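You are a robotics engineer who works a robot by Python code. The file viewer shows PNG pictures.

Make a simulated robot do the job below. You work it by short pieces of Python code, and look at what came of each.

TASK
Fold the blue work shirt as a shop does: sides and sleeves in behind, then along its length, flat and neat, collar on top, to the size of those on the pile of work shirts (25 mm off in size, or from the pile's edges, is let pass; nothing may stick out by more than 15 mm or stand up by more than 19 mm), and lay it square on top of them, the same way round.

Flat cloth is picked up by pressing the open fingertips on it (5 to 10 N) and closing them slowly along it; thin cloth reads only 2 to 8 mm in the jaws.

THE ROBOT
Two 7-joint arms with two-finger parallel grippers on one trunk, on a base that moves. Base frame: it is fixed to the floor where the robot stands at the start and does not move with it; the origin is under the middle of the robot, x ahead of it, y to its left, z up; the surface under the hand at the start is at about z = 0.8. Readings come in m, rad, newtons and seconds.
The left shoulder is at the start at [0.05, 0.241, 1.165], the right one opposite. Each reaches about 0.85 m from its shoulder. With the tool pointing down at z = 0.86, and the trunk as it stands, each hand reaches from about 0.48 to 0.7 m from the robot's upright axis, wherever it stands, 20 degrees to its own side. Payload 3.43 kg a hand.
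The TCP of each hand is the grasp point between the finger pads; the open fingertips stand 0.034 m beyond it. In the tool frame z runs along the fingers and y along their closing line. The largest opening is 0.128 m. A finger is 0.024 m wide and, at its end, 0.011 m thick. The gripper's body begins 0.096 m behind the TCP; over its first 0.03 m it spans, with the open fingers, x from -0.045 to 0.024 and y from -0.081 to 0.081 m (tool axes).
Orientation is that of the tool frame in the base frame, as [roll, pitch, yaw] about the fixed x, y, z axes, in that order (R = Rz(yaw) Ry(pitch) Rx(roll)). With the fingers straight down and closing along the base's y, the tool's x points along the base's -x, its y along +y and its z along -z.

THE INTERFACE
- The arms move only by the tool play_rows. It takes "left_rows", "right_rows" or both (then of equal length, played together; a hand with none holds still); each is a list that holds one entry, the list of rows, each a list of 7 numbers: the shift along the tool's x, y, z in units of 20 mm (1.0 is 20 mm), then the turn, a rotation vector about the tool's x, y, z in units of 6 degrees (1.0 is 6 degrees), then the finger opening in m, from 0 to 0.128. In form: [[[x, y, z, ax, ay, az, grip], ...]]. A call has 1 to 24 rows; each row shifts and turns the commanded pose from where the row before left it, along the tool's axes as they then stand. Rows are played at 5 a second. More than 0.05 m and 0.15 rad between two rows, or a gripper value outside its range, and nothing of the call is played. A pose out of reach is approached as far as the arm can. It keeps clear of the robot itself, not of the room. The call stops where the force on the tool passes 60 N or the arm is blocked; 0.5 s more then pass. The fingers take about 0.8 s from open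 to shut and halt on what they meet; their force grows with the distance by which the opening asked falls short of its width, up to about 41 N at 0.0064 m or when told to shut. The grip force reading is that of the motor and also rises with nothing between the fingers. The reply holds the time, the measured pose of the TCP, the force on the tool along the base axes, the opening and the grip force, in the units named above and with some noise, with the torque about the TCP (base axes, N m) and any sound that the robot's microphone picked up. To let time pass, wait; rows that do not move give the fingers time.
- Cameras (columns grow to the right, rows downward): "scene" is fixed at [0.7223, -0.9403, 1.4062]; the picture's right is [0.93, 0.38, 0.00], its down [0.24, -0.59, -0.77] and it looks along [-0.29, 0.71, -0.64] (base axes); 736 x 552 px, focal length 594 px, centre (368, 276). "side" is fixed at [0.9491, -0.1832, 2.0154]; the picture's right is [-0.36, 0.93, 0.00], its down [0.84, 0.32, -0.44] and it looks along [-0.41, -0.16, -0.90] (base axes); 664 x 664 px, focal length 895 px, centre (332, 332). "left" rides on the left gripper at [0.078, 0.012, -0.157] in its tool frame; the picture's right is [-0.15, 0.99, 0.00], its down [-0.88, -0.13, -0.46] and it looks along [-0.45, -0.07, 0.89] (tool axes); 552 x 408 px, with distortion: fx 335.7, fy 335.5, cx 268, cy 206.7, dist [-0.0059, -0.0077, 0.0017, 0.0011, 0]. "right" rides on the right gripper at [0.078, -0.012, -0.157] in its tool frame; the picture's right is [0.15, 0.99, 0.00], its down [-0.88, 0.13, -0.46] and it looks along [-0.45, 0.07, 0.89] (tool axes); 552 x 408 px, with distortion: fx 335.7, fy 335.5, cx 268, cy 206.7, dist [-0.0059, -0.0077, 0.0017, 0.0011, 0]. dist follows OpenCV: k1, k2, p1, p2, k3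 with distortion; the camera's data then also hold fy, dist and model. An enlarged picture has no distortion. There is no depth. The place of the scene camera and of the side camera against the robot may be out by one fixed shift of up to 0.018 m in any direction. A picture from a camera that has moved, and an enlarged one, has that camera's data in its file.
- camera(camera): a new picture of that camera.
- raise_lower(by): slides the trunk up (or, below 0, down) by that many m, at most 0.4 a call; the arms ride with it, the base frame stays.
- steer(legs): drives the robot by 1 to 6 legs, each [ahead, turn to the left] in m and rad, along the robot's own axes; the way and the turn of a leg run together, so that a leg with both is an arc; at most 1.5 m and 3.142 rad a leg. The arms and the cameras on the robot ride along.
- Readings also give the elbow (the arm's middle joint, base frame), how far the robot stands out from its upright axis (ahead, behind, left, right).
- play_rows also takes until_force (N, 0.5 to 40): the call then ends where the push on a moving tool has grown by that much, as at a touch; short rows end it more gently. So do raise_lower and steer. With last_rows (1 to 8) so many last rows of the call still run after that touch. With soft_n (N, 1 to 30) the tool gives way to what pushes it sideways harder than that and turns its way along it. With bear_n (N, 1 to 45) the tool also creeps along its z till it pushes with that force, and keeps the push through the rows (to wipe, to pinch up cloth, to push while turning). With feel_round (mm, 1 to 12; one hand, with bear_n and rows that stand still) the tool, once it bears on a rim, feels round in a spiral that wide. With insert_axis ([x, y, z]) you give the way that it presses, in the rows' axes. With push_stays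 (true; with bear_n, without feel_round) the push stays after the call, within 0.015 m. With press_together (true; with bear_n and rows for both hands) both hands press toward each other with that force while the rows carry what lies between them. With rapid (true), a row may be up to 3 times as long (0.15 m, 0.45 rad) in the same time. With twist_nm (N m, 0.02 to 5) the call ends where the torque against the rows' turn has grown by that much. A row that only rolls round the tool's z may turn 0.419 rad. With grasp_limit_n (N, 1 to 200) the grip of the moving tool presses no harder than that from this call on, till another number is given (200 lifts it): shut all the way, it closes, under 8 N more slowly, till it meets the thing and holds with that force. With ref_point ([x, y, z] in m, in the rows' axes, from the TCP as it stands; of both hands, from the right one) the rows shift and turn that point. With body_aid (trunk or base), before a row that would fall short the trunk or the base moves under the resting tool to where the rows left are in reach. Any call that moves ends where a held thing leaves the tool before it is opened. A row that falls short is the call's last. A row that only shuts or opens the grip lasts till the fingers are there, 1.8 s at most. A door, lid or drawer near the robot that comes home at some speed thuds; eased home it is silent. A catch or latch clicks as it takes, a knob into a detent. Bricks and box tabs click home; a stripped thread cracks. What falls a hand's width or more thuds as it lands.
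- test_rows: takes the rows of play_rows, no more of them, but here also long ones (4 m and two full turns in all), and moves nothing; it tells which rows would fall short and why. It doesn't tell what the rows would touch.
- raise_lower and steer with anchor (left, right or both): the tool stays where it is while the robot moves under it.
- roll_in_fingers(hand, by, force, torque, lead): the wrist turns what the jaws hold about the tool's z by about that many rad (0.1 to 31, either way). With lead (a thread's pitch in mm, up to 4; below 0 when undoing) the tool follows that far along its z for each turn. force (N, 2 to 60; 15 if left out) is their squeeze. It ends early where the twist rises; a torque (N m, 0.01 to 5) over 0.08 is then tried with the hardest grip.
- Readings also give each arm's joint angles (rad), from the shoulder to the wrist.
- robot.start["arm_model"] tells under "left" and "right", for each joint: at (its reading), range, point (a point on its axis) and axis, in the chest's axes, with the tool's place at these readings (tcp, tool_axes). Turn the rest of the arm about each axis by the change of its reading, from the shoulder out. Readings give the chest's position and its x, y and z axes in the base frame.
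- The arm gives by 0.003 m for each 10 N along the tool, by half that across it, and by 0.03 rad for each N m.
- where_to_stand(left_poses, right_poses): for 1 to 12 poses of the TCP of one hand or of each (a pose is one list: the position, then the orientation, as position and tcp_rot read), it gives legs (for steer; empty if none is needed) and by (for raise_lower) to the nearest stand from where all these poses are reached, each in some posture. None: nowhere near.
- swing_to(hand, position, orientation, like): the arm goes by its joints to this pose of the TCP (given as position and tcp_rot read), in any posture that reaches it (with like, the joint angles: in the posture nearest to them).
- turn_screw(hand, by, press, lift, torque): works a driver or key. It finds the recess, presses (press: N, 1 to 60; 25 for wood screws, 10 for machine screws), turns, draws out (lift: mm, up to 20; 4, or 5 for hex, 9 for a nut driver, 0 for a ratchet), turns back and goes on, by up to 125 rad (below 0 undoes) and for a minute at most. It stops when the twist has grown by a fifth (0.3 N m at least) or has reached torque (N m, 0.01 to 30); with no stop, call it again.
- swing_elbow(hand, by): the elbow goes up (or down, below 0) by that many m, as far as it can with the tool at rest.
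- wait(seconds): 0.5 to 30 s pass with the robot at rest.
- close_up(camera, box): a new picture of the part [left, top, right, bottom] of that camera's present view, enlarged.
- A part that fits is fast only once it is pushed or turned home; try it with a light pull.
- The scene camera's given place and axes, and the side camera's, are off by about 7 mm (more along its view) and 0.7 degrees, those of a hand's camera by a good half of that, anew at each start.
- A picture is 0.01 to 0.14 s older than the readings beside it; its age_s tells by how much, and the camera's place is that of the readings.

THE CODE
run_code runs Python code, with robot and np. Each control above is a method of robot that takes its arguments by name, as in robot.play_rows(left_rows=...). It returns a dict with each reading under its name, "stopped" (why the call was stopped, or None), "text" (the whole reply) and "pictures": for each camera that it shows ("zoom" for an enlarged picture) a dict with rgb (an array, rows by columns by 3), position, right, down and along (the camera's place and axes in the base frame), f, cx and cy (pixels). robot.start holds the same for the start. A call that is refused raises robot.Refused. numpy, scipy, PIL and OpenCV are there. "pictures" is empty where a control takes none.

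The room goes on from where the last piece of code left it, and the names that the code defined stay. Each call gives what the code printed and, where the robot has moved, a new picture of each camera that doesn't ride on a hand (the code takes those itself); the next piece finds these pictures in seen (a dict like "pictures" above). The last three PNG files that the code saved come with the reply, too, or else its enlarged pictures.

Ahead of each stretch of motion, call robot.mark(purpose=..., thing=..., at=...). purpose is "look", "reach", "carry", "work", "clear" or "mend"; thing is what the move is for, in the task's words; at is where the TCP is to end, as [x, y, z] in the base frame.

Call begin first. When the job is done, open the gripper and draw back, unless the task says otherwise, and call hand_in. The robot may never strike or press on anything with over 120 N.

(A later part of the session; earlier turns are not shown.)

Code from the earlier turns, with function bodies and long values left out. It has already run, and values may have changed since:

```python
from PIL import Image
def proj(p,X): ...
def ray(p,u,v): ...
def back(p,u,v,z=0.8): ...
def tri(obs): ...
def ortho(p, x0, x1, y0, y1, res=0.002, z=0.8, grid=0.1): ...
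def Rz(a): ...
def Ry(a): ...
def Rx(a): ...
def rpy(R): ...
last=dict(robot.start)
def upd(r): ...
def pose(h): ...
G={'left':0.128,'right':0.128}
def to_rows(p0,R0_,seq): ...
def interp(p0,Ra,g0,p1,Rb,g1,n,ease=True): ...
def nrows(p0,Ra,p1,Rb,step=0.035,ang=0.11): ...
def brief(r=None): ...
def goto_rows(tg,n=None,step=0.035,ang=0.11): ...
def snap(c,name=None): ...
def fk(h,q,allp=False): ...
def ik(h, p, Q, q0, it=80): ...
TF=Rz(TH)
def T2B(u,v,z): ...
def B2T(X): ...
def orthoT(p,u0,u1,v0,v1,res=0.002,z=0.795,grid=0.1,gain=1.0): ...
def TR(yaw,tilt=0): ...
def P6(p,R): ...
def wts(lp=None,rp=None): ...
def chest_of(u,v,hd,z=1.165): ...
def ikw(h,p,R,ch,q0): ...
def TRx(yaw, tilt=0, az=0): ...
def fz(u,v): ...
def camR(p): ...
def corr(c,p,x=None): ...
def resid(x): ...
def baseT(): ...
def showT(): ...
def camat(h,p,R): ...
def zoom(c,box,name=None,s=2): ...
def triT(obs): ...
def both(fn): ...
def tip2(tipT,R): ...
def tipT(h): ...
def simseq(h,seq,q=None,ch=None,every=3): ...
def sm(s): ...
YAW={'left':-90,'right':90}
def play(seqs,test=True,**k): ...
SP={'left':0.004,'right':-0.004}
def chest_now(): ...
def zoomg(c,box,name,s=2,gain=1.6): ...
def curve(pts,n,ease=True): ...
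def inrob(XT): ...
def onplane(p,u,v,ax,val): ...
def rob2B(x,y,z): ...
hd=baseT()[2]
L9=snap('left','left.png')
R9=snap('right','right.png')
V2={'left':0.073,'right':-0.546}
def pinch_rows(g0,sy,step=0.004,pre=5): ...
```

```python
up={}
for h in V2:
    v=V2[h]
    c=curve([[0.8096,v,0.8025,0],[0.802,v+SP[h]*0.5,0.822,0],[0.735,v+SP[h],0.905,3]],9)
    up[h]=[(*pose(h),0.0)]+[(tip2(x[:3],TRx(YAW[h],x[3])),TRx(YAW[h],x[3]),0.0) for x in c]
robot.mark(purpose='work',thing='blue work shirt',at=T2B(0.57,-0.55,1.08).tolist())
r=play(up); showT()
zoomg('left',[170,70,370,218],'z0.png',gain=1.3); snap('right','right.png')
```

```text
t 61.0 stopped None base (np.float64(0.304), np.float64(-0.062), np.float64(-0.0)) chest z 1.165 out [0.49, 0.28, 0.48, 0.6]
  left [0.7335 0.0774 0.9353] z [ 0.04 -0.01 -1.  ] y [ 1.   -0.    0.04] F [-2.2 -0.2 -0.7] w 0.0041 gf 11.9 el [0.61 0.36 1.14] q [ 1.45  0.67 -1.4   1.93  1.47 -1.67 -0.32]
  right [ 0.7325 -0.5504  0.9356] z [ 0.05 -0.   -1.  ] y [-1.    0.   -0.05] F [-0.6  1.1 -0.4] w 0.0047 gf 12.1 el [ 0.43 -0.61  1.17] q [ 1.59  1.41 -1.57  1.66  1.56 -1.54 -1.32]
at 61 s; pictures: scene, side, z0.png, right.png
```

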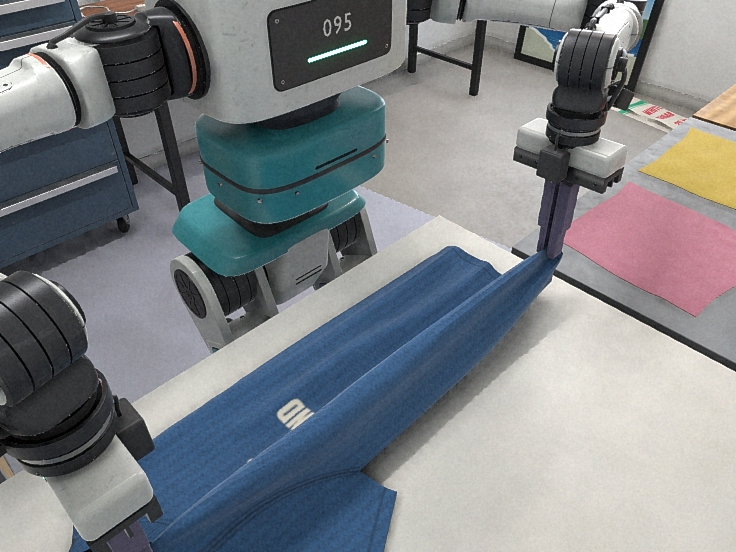

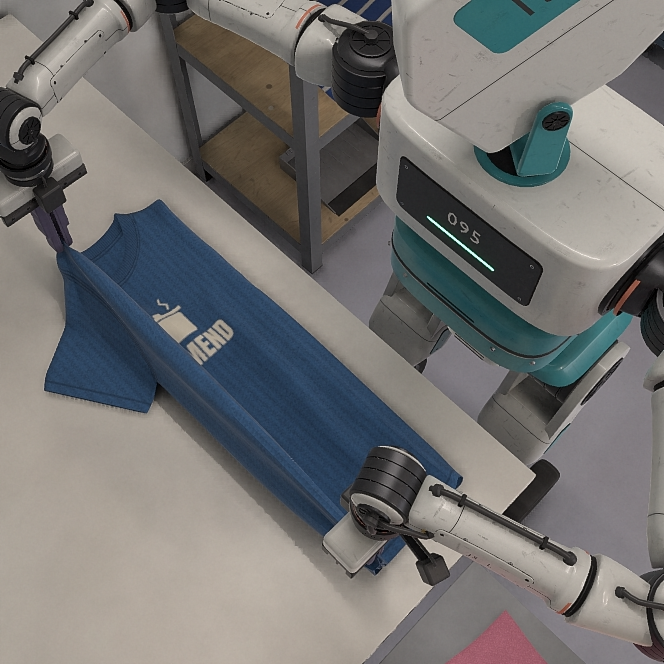

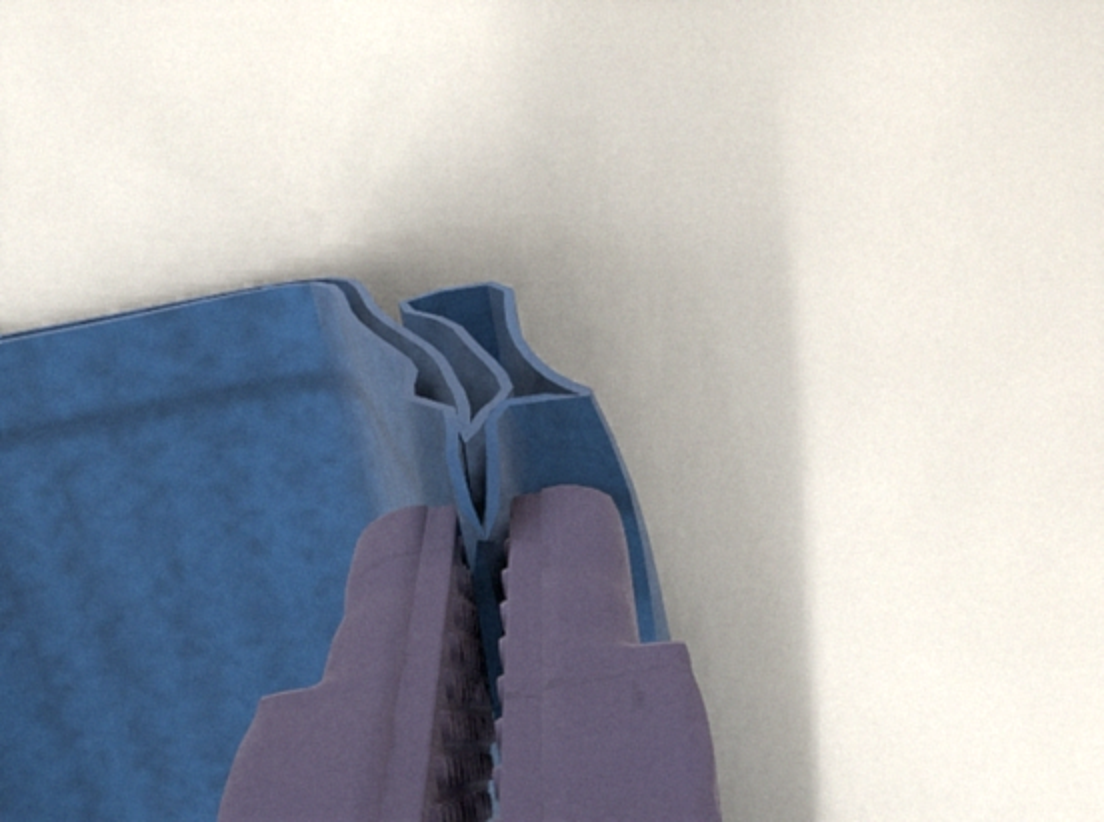

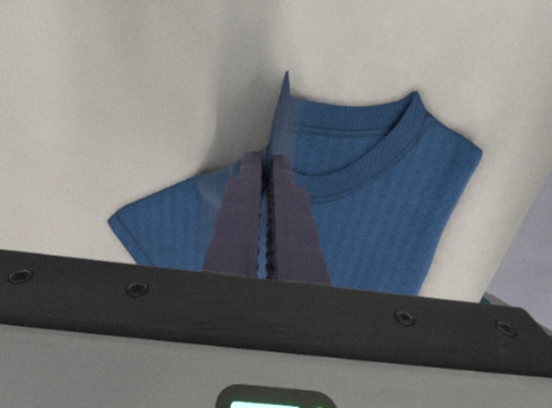

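```python
up={}
for h in V2:
    v=V2[h]+SP[h]; t0=tipT(h)
    c=curve([[t0[0],v,t0[2],3],[0.665,v,0.98,6],[0.585,v,1.048,12]],12)
    up[h]=[(tip2(x[:3],TRx(YAW[h],x[3])),TRx(YAW[h],x[3]),0.0) for x in c]
    simseq(h,up[h],every=11)
r=play(up); showT()
L10=snap('left','left.png'); R10=snap('right','right.png')
```

```text
left 0 [0.727 0.077 0.943] [ 1.46  0.67 -1.4   1.96  1.48 -1.68 -0.29] 0.0002 el [0.61 0.36 1.14]
left 11 [0.578 0.077 1.081] [ 1.81  0.67 -1.11  2.44  1.96 -1.86  0.26] 0.0 el [0.6  0.36 1.23]
right 0 [ 0.726 -0.55   0.943] [ 1.6   1.44 -1.56  1.69  1.57 -1.56 -1.31] 0.0001 el [ 0.42 -0.61  1.17]
right 11 [ 0.578 -0.55   1.081] [ 1.88  1.88 -1.26  2.11  1.76 -1.93 -1.31] 0.0002 el [ 0.28 -0.6   1.15]
t 64.1 stopped None base (np.float64(0.304), np.float64(-0.062), np.float64(-0.0)) chest z 1.1652 out [0.35, 0.28, 0.49, 0.6]
  left [0.5774 0.076  1.0806] z [ 0.21  0.01 -0.98] y [ 0.98 -0.    0.21] F [-2.9  0.7 -1.5] w 0.0041 gf 11.7 el [0.58 0.37 1.26] q [ 1.95  0.7  -1.25  2.44  1.99 -1.75  0.22]
  right [ 0.5777 -0.5504  1.081 ] z [ 0.21  0.   -0.98] y [-0.98  0.   -0.21] F [ 0.8  0.5 -0.2] w 0.0047 gf 12.3 el [ 0.28 -0.6   1.15] q [ 1.85  1.88 -1.24  2.11  1.77 -1.92 -1.31]
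at 65 s; pictures: scene, side, left.png, right.png
```

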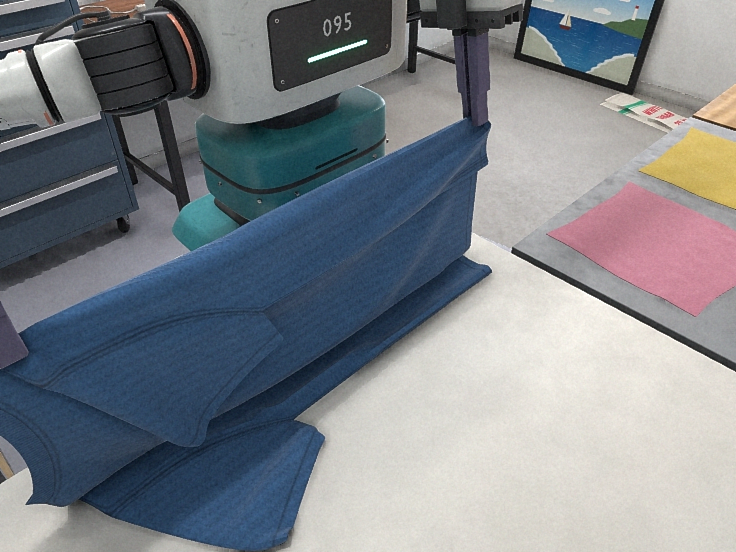

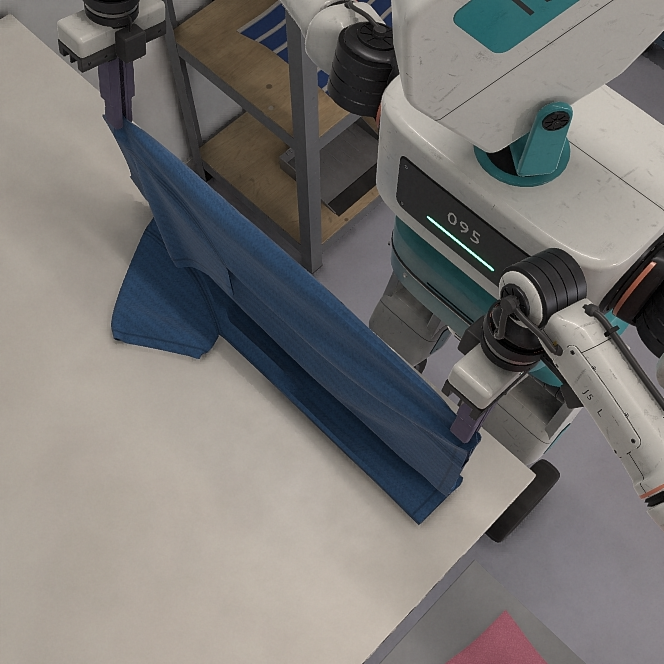

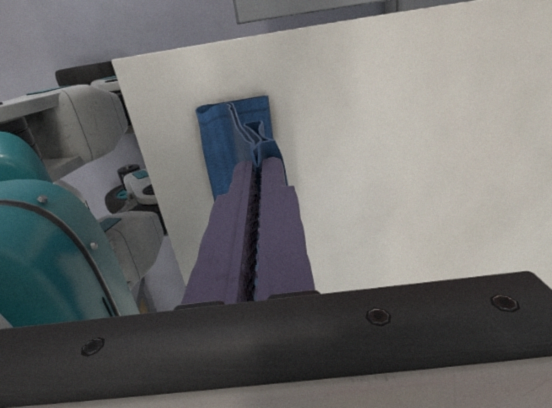

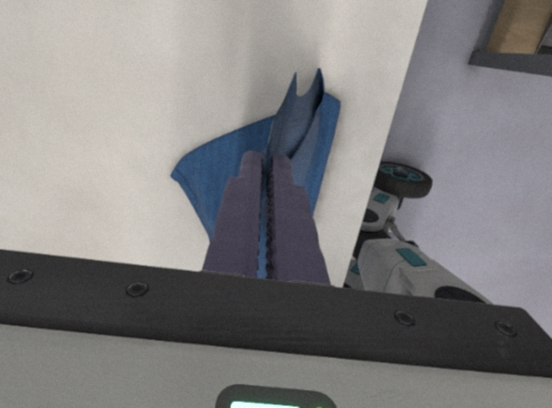

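```python
ZA=zoomg('scene',[20,290,370,552],'z0.png',1.5,1.3); ZB=zoomg('side',[90,190,270,370],'z1.png',1.5,1.6); zoomg('left',[180,85,310,181],'z2.png',gain=1.4)
```

```text
at 66 s; pictures: z0.png, z1.png, z2.png
```

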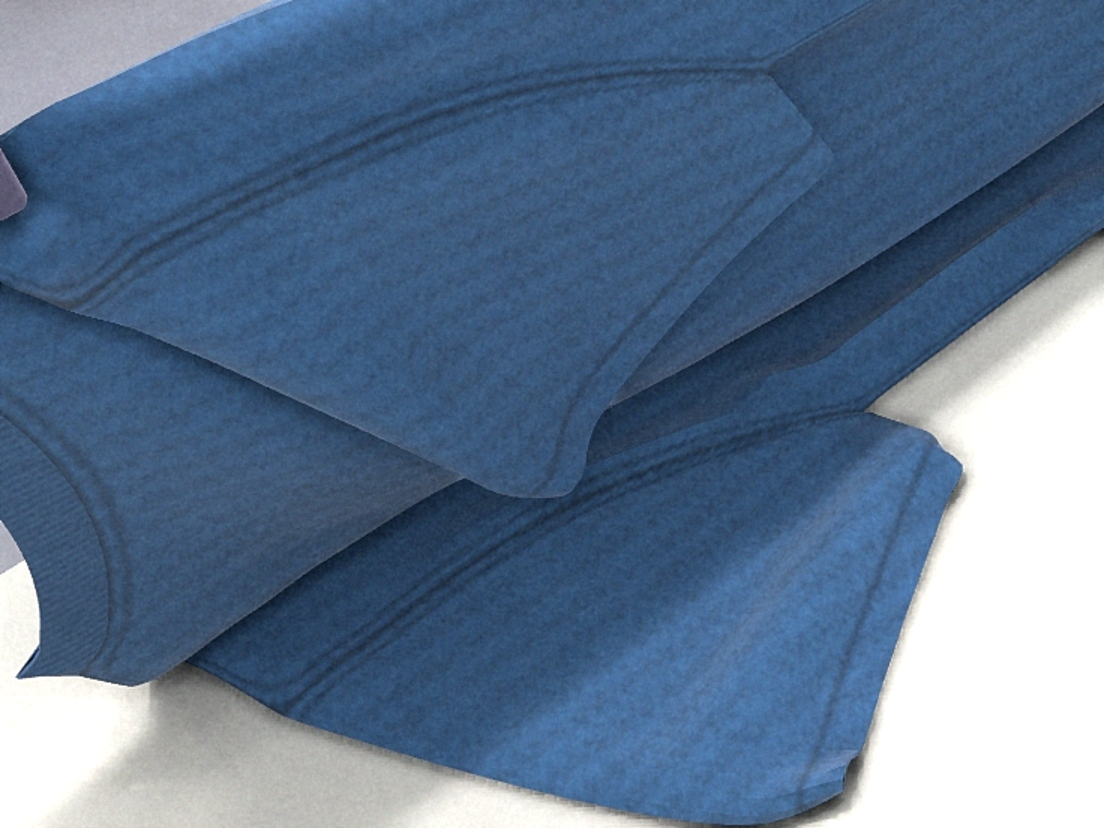

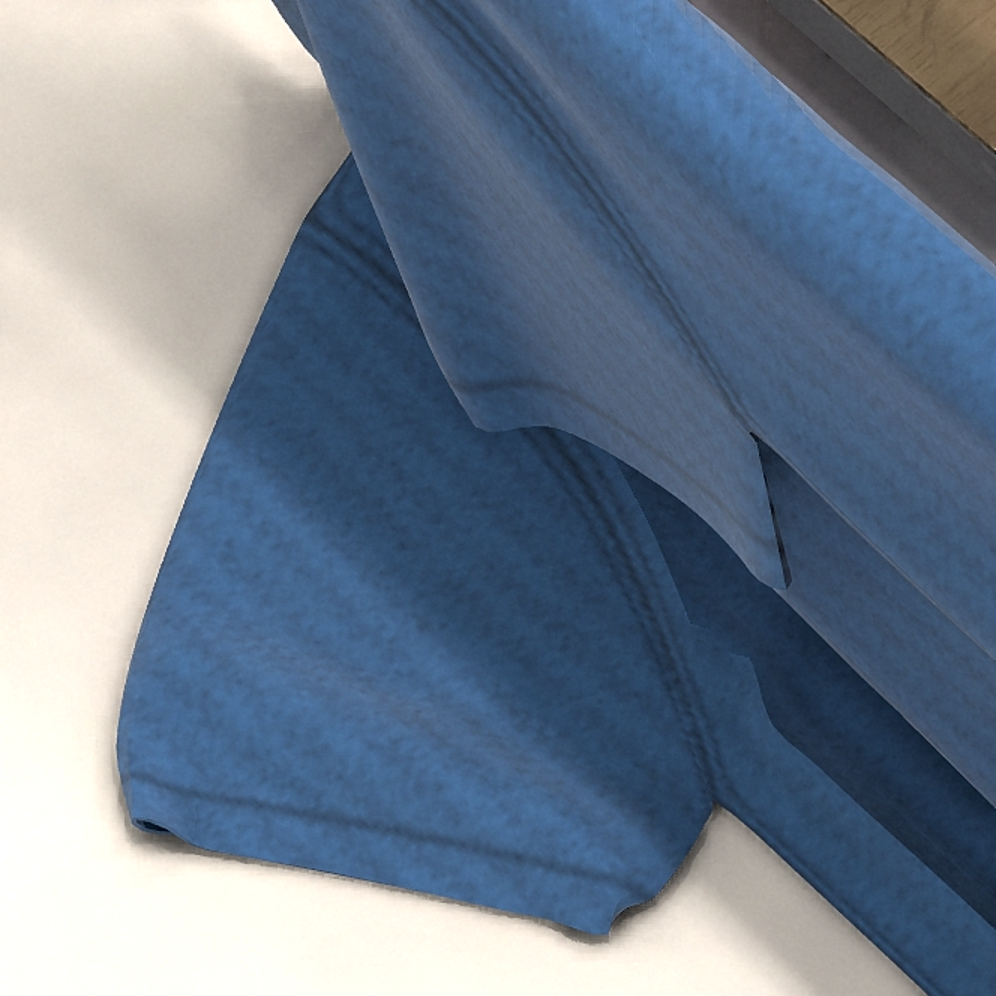

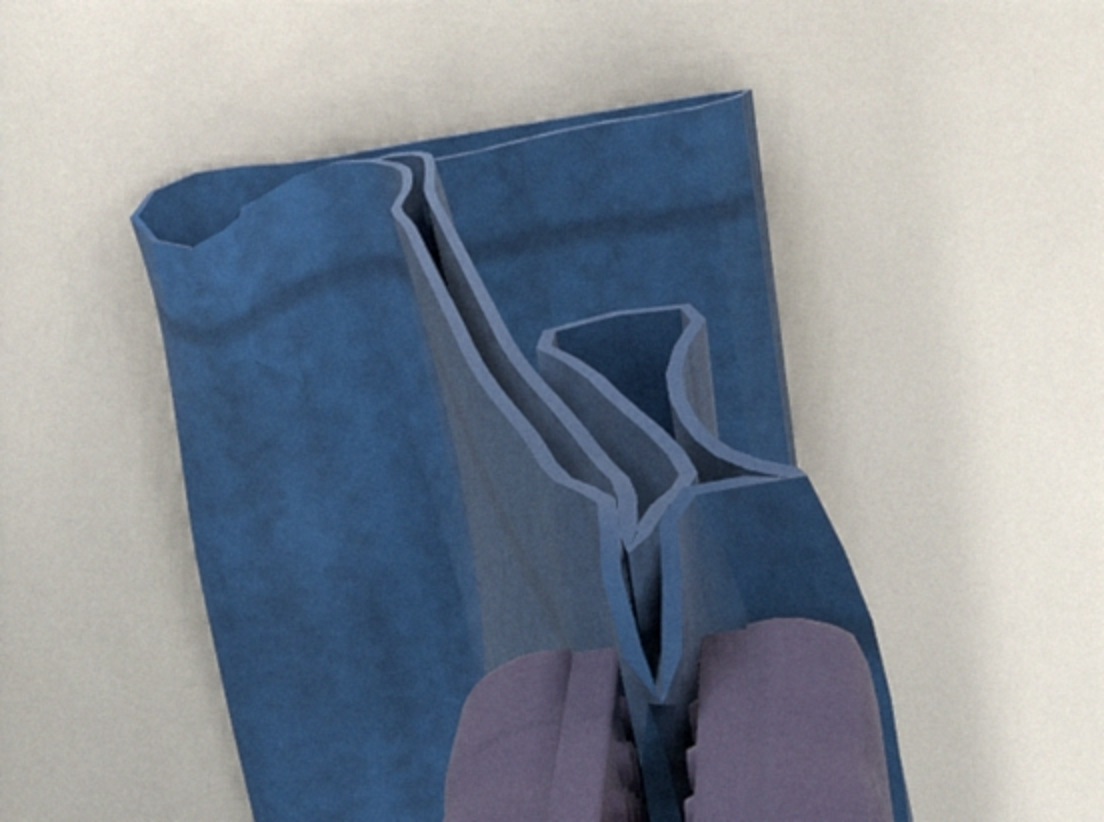

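```python
for n,a,c in [('far sleeve tip',(565,495),(484,430)),('far sleeve low',(833,155),(785,588)),('far armpit',(768,70),(752,432)),('near armpit',(868,410),(716,805)),('near sl low',(962,466),(608,935)),('near sl tip',(840,795),(135,822)),('near shoulder pt',(283,715),(303,222))]:
    print(n,triT([('scene',ZA,a[0]/1.5,a[1]/1.5),('side',ZB,c[0]/1.5,c[1]/1.5)]))
print(B2T(back(corr('left',L10),268,96,0.803)),B2T(back(corr('left',L10),196,110,0.808)),B2T(back(corr('right',R10),340,102,0.806)))
```

```text
far sleeve tip (array([ 0.6233, -0.4362,  0.8367]), [[0.8, 0.4], [0.2, -1.3]])
far sleeve low (array([ 0.6199, -0.3051,  0.9131]), [[-0.1, -0.1], [-0.1, 0.0]])
far armpit (array([ 0.6105, -0.3209,  0.9602]), [[-0.6, -0.4], [-0.2, 0.8]])
near armpit (array([ 0.6456, -0.3213,  0.8002]), [[-0.1, -0.2], [-0.1, 0.0]])
near sl low (array([ 0.6922, -0.3122,  0.8015]), [[0.2, 0.1], [0.1, -0.5]])
near sl tip (array([ 0.7626, -0.4257,  0.8055]), [[-0.6, -0.4], [-0.4, 0.6]])
near shoulder pt (array([ 0.6067, -0.5448,  0.8019]), [[0.0, -0.0], [0.0, -0.3]])
[0.64320024 0.08686313 0.803     ] [0.552301   0.08667202 0.808     ] [ 0.54436675 -0.56634929  0.806     ]
at 66 s; pictures: none, as the robot has not moved
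```

```python
dn={}
for h in V2:
    v=V2[h]+SP[h]; t0=tipT(h)
    c=curve([[t0[0],v,t0[2],12],[0.588,v,1.018,4],[0.69,v,0.918,-4],[0.768,v,0.842,-12],[0.812,v,0.815,-15]],23)
    dn[h]=[(tip2(x[:3],TRx(YAW[h],x[3])),TRx(YAW[h],x[3]),0.0) for x in c]
    simseq(h,dn[h],every=11)
robot.mark(purpose='work',thing='blue work shirt',at=dn['right'][-1][0].tolist())
r=play(dn); showT()
L11=snap('left','left.png'); R11=snap('right','right.png')
sd=snap('side'); Image.fromarray(orthoT(corr('side',sd),0.45,1.0,-0.7,0.2,0.001,0.807,0.05,1.4)).save('o1.png')
```

```text
left 0 [0.579 0.077 1.074] [ 1.92  0.72 -1.26  2.42  1.98 -1.74  0.19] 0.0002 el [0.59 0.37 1.25]
left 11 [0.695 0.077 0.949] [ 1.58  0.68 -1.52  1.97  1.67 -1.64 -0.28] 0.0 el [0.61 0.36 1.17]
left 22 [0.821 0.077 0.848] [ 1.42  0.34 -1.6   1.09  1.66 -1.63 -0.83] 0.0 el [0.65 0.27 1.12]
right 0 [ 0.579 -0.55   1.074] [ 1.83  1.86 -1.26  2.1   1.76 -1.93 -1.3 ] 0.0002 el [ 0.29 -0.61  1.15]
right 11 [ 0.695 -0.55   0.95 ] [ 1.59  1.44 -1.53  1.7   1.6  -1.7  -1.31] 0.0 el [ 0.42 -0.61  1.17]
right 22 [ 0.821 -0.55   0.848] [ 1.42  0.78 -1.63  0.7   1.61 -1.65 -1.65] 0.0001 el [ 0.59 -0.51  1.13]
t 71.5 stopped None base (np.float64(0.304), np.float64(-0.062), np.float64(-0.0)) chest z 1.1649 out [0.63, 0.28, 0.39, 0.59]
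  left [0.8198 0.0769 0.8474] z [-0.26 -0.   -0.97] y [ 0.97 -0.   -0.26] F [-3.8  0.6  1. ] w 0.0041 gf 11.8 el [0.65 0.27 1.12] q [ 1.4   0.35 -1.58  1.09  1.64 -1.64 -0.83]
  right [ 0.8216 -0.5496  0.8488] z [-0.25 -0.01 -0.97] y [-0.97 -0.    0.25] F [-1.4  1.1 -1.1] w 0.0047 gf 12.2 el [ 0.59 -0.51  1.13] q [ 1.4   0.78 -1.55  0.71  1.54 -1.67 -1.64]
at 72 s; pictures: scene, side, left.png, right.png, o1.png
```

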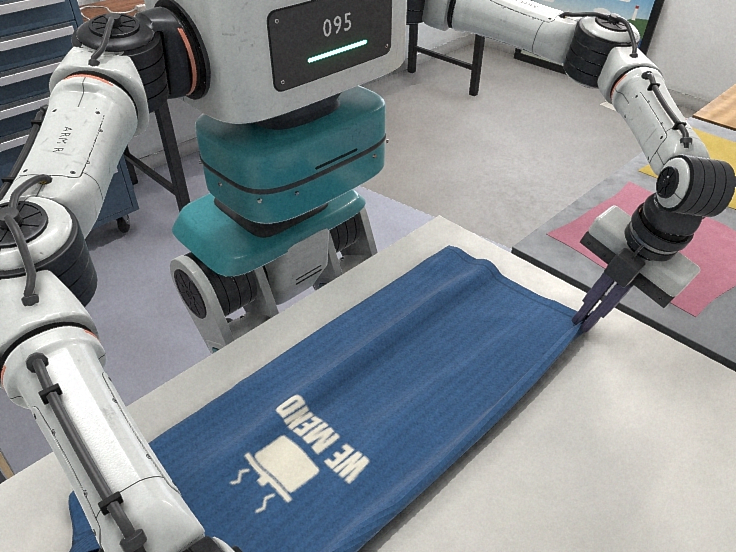

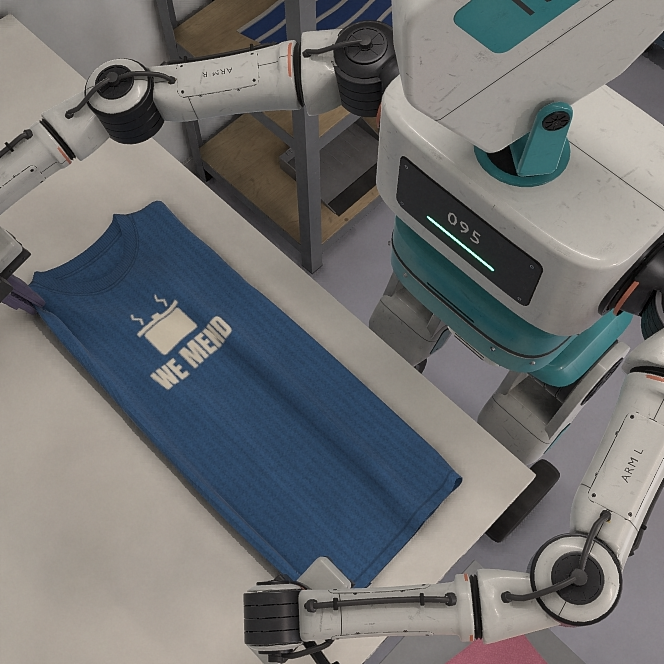

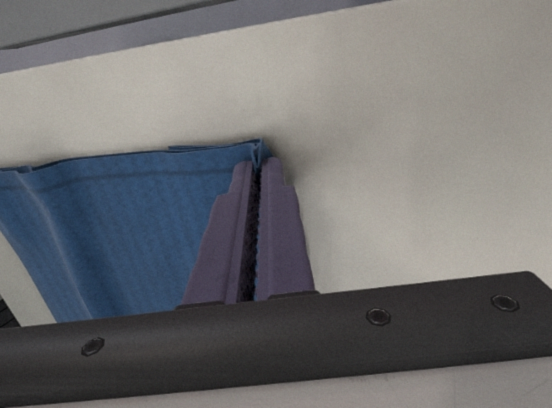

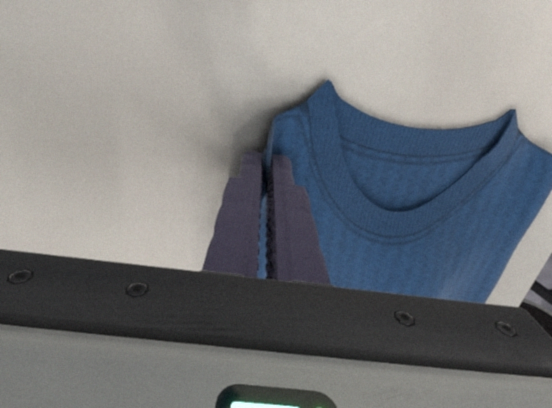

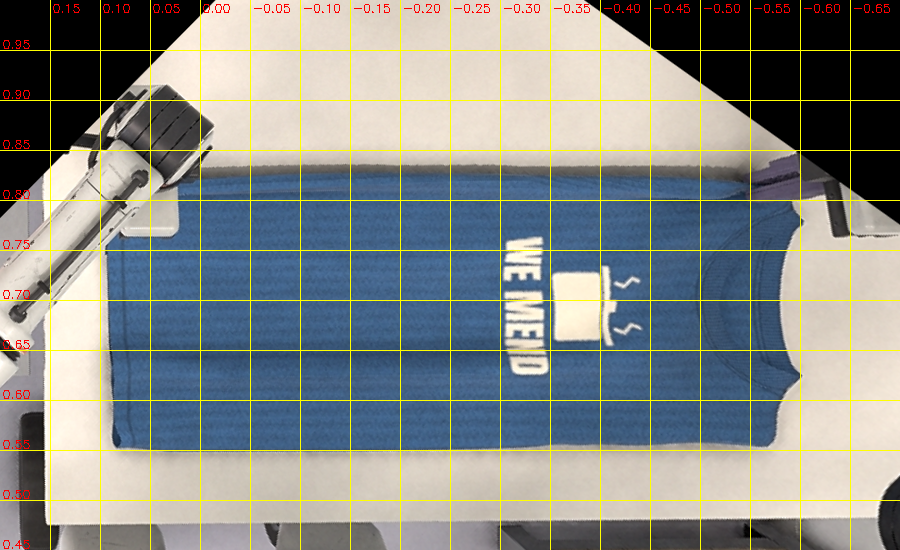

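```python
ZA=zoomg('left',[0,120,130,216],'z0.png',gain=1.4); ZB=zoomg('side',[350,455,480,585],'z1.png',1.5,1.6); ZC=zoomg('scene',[400,220,620,385],'z2.png',1.5,1.2)
```

```text
at 72 s; pictures: z0.png, z1.png, z2.png
```

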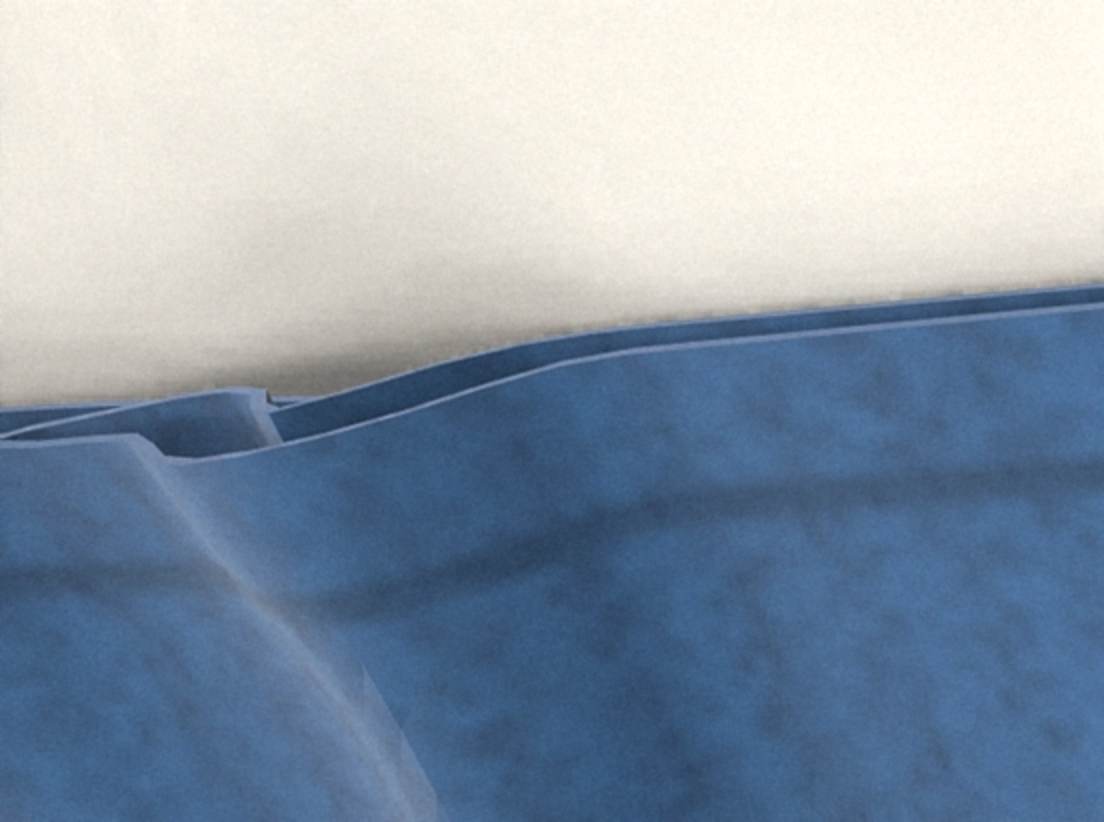

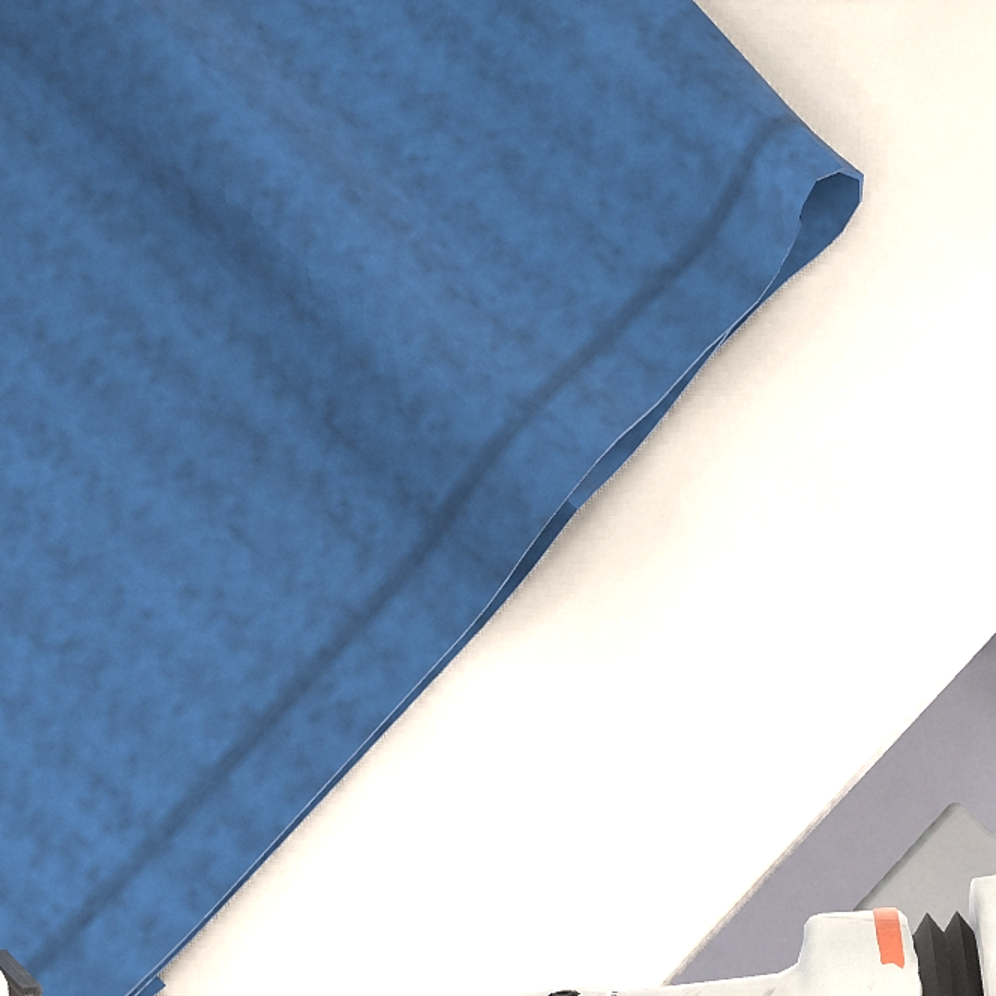

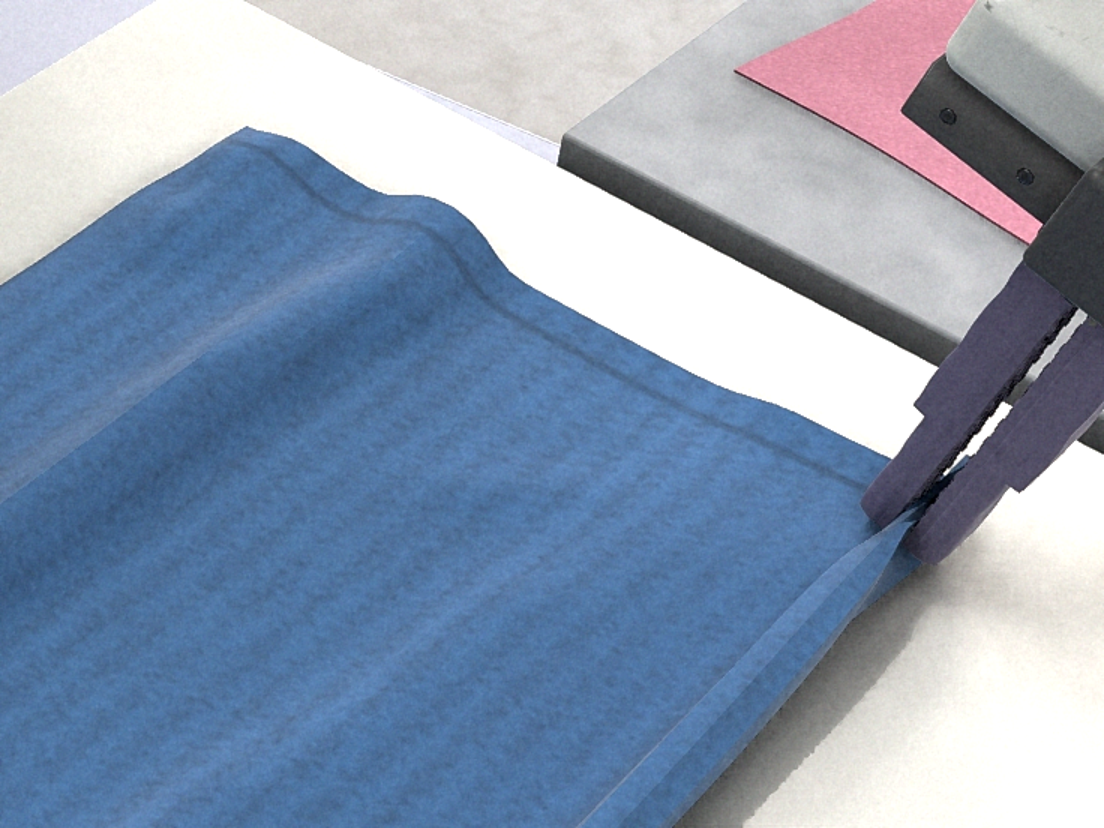

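```python
dn={}
for h,d in (('left',0.013),('right',0.005)):
    t0=tipT(h); R=TRx(YAW[h],-15)
    dn[h]=[(tip2([t0[0]+d*s,t0[1],0.815],R),R,0.0) for s in (0.2,0.5,0.8,1.0)]
r=play(dn); showT()
ZC=zoomg('scene',[400,220,620,385],'z2.png',1.5,1.2); L11=snap('left','left.png')
```

```text
t 72.6 stopped None base (np.float64(0.304), np.float64(-0.062), np.float64(-0.0)) chest z 1.1649 out [0.64, 0.28, 0.38, 0.59]
  left [0.833  0.0766 0.8481] z [-0.26 -0.   -0.96] y [ 0.96 -0.   -0.26] F [-4.3  1.1  0.1] w 0.0041 gf 11.2 el [0.65 0.25 1.12] q [ 1.41  0.3  -1.57  1.    1.64 -1.65 -0.88]
  right [ 0.8274 -0.5495  0.8478] z [-0.26  0.   -0.97] y [-0.97 -0.    0.26] F [-2.2  1.5 -0.1] w 0.0047 gf 11.8 el [ 0.6  -0.5   1.12] q [ 1.4   0.74 -1.55  0.62  1.54 -1.67 -1.69]
at 73 s; pictures: scene, side, z2.png, left.png
```

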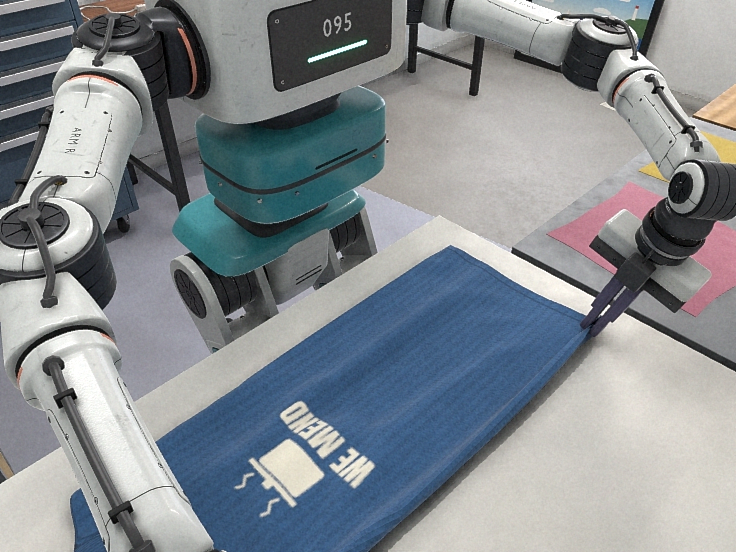

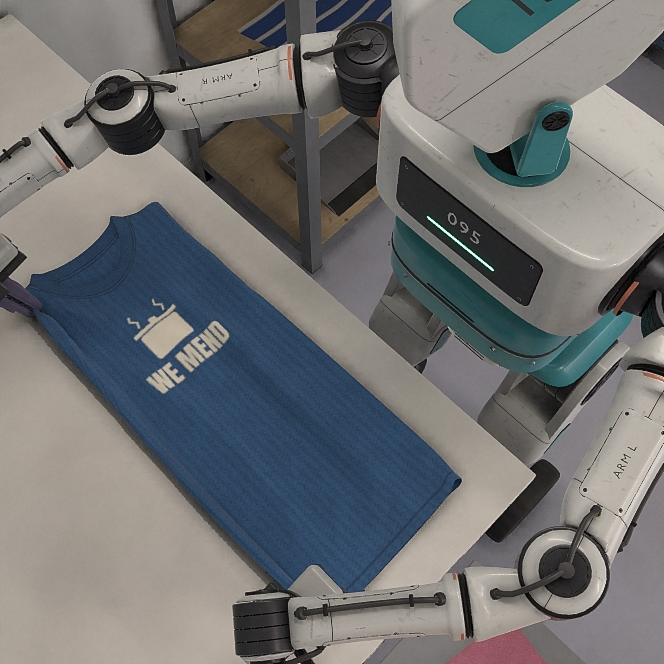

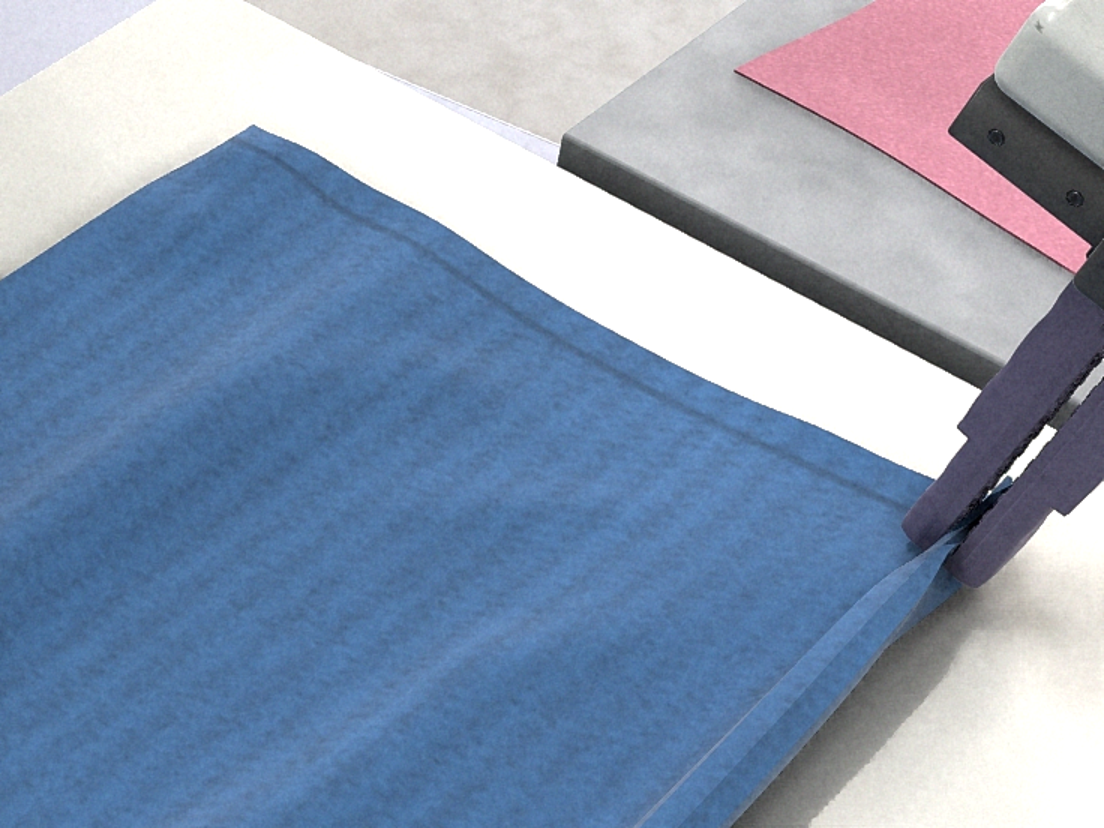

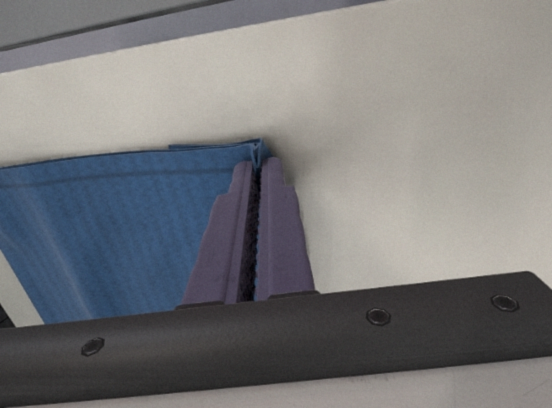

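```python
rel={}
for h in V2:
    t0=tipT(h); s_=[]
    for du,z,t,g in [(0,0.815,-15,0.024),(0.001,0.816,-15,0.024),(0.002,0.817,-15,0.024),(0.003,0.817,-15,0.024),(0.013,0.817,-12,0.024),(0.025,0.817,-9,0.024),(0.035,0.820,-6,0.024),(0.039,0.835,-4,0.024),(0.036,0.86,-2,0.03),(0.026,0.89,0,0.045),(0.012,0.915,0,0.06),(0.0,0.925,0,0.07)]:
        R=TRx(YAW[h],t); s_.append((tip2([t0[0]+du,t0[1],z],R),R,g))
    rel[h]=s_
robot.mark(purpose='clear',thing='blue work shirt',at=rel['right'][-1][0].tolist())
r=play(rel); showT()
L12=snap('left','left.png'); R12=snap('right','right.png')
sd=snap('side'); Image.fromarray(orthoT(corr('side',sd),0.45,1.0,-0.7,0.2,0.001,0.807,0.05,1.4)).save('o1.png')
```

```text
t 75.6 stopped None base (np.float64(0.304), np.float64(-0.062), np.float64(-0.0)) chest z 1.1657 out [0.58, 0.28, 0.44, 0.59]
  left [0.8233 0.0767 0.9591] z [ 0.  0. -1.] y [1.   0.01 0.  ] F [-2.8  1.1 -0.6] w 0.07 gf 0.0 el [0.64 0.31 1.18] q [ 1.61  0.5  -1.54  1.48  1.6  -1.62 -0.59]
  right [ 0.8187 -0.5504  0.9591] z [ 0.01 -0.   -1.  ] y [-1.    0.   -0.01] F [ 0.9  0.1 -1.2] w 0.0697 gf 0.0 el [ 0.52 -0.57  1.17] q [ 1.59  1.09 -1.5   1.21  1.55 -1.65 -1.44]
at 76 s; pictures: scene, side, left.png, right.png, o1.png
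```

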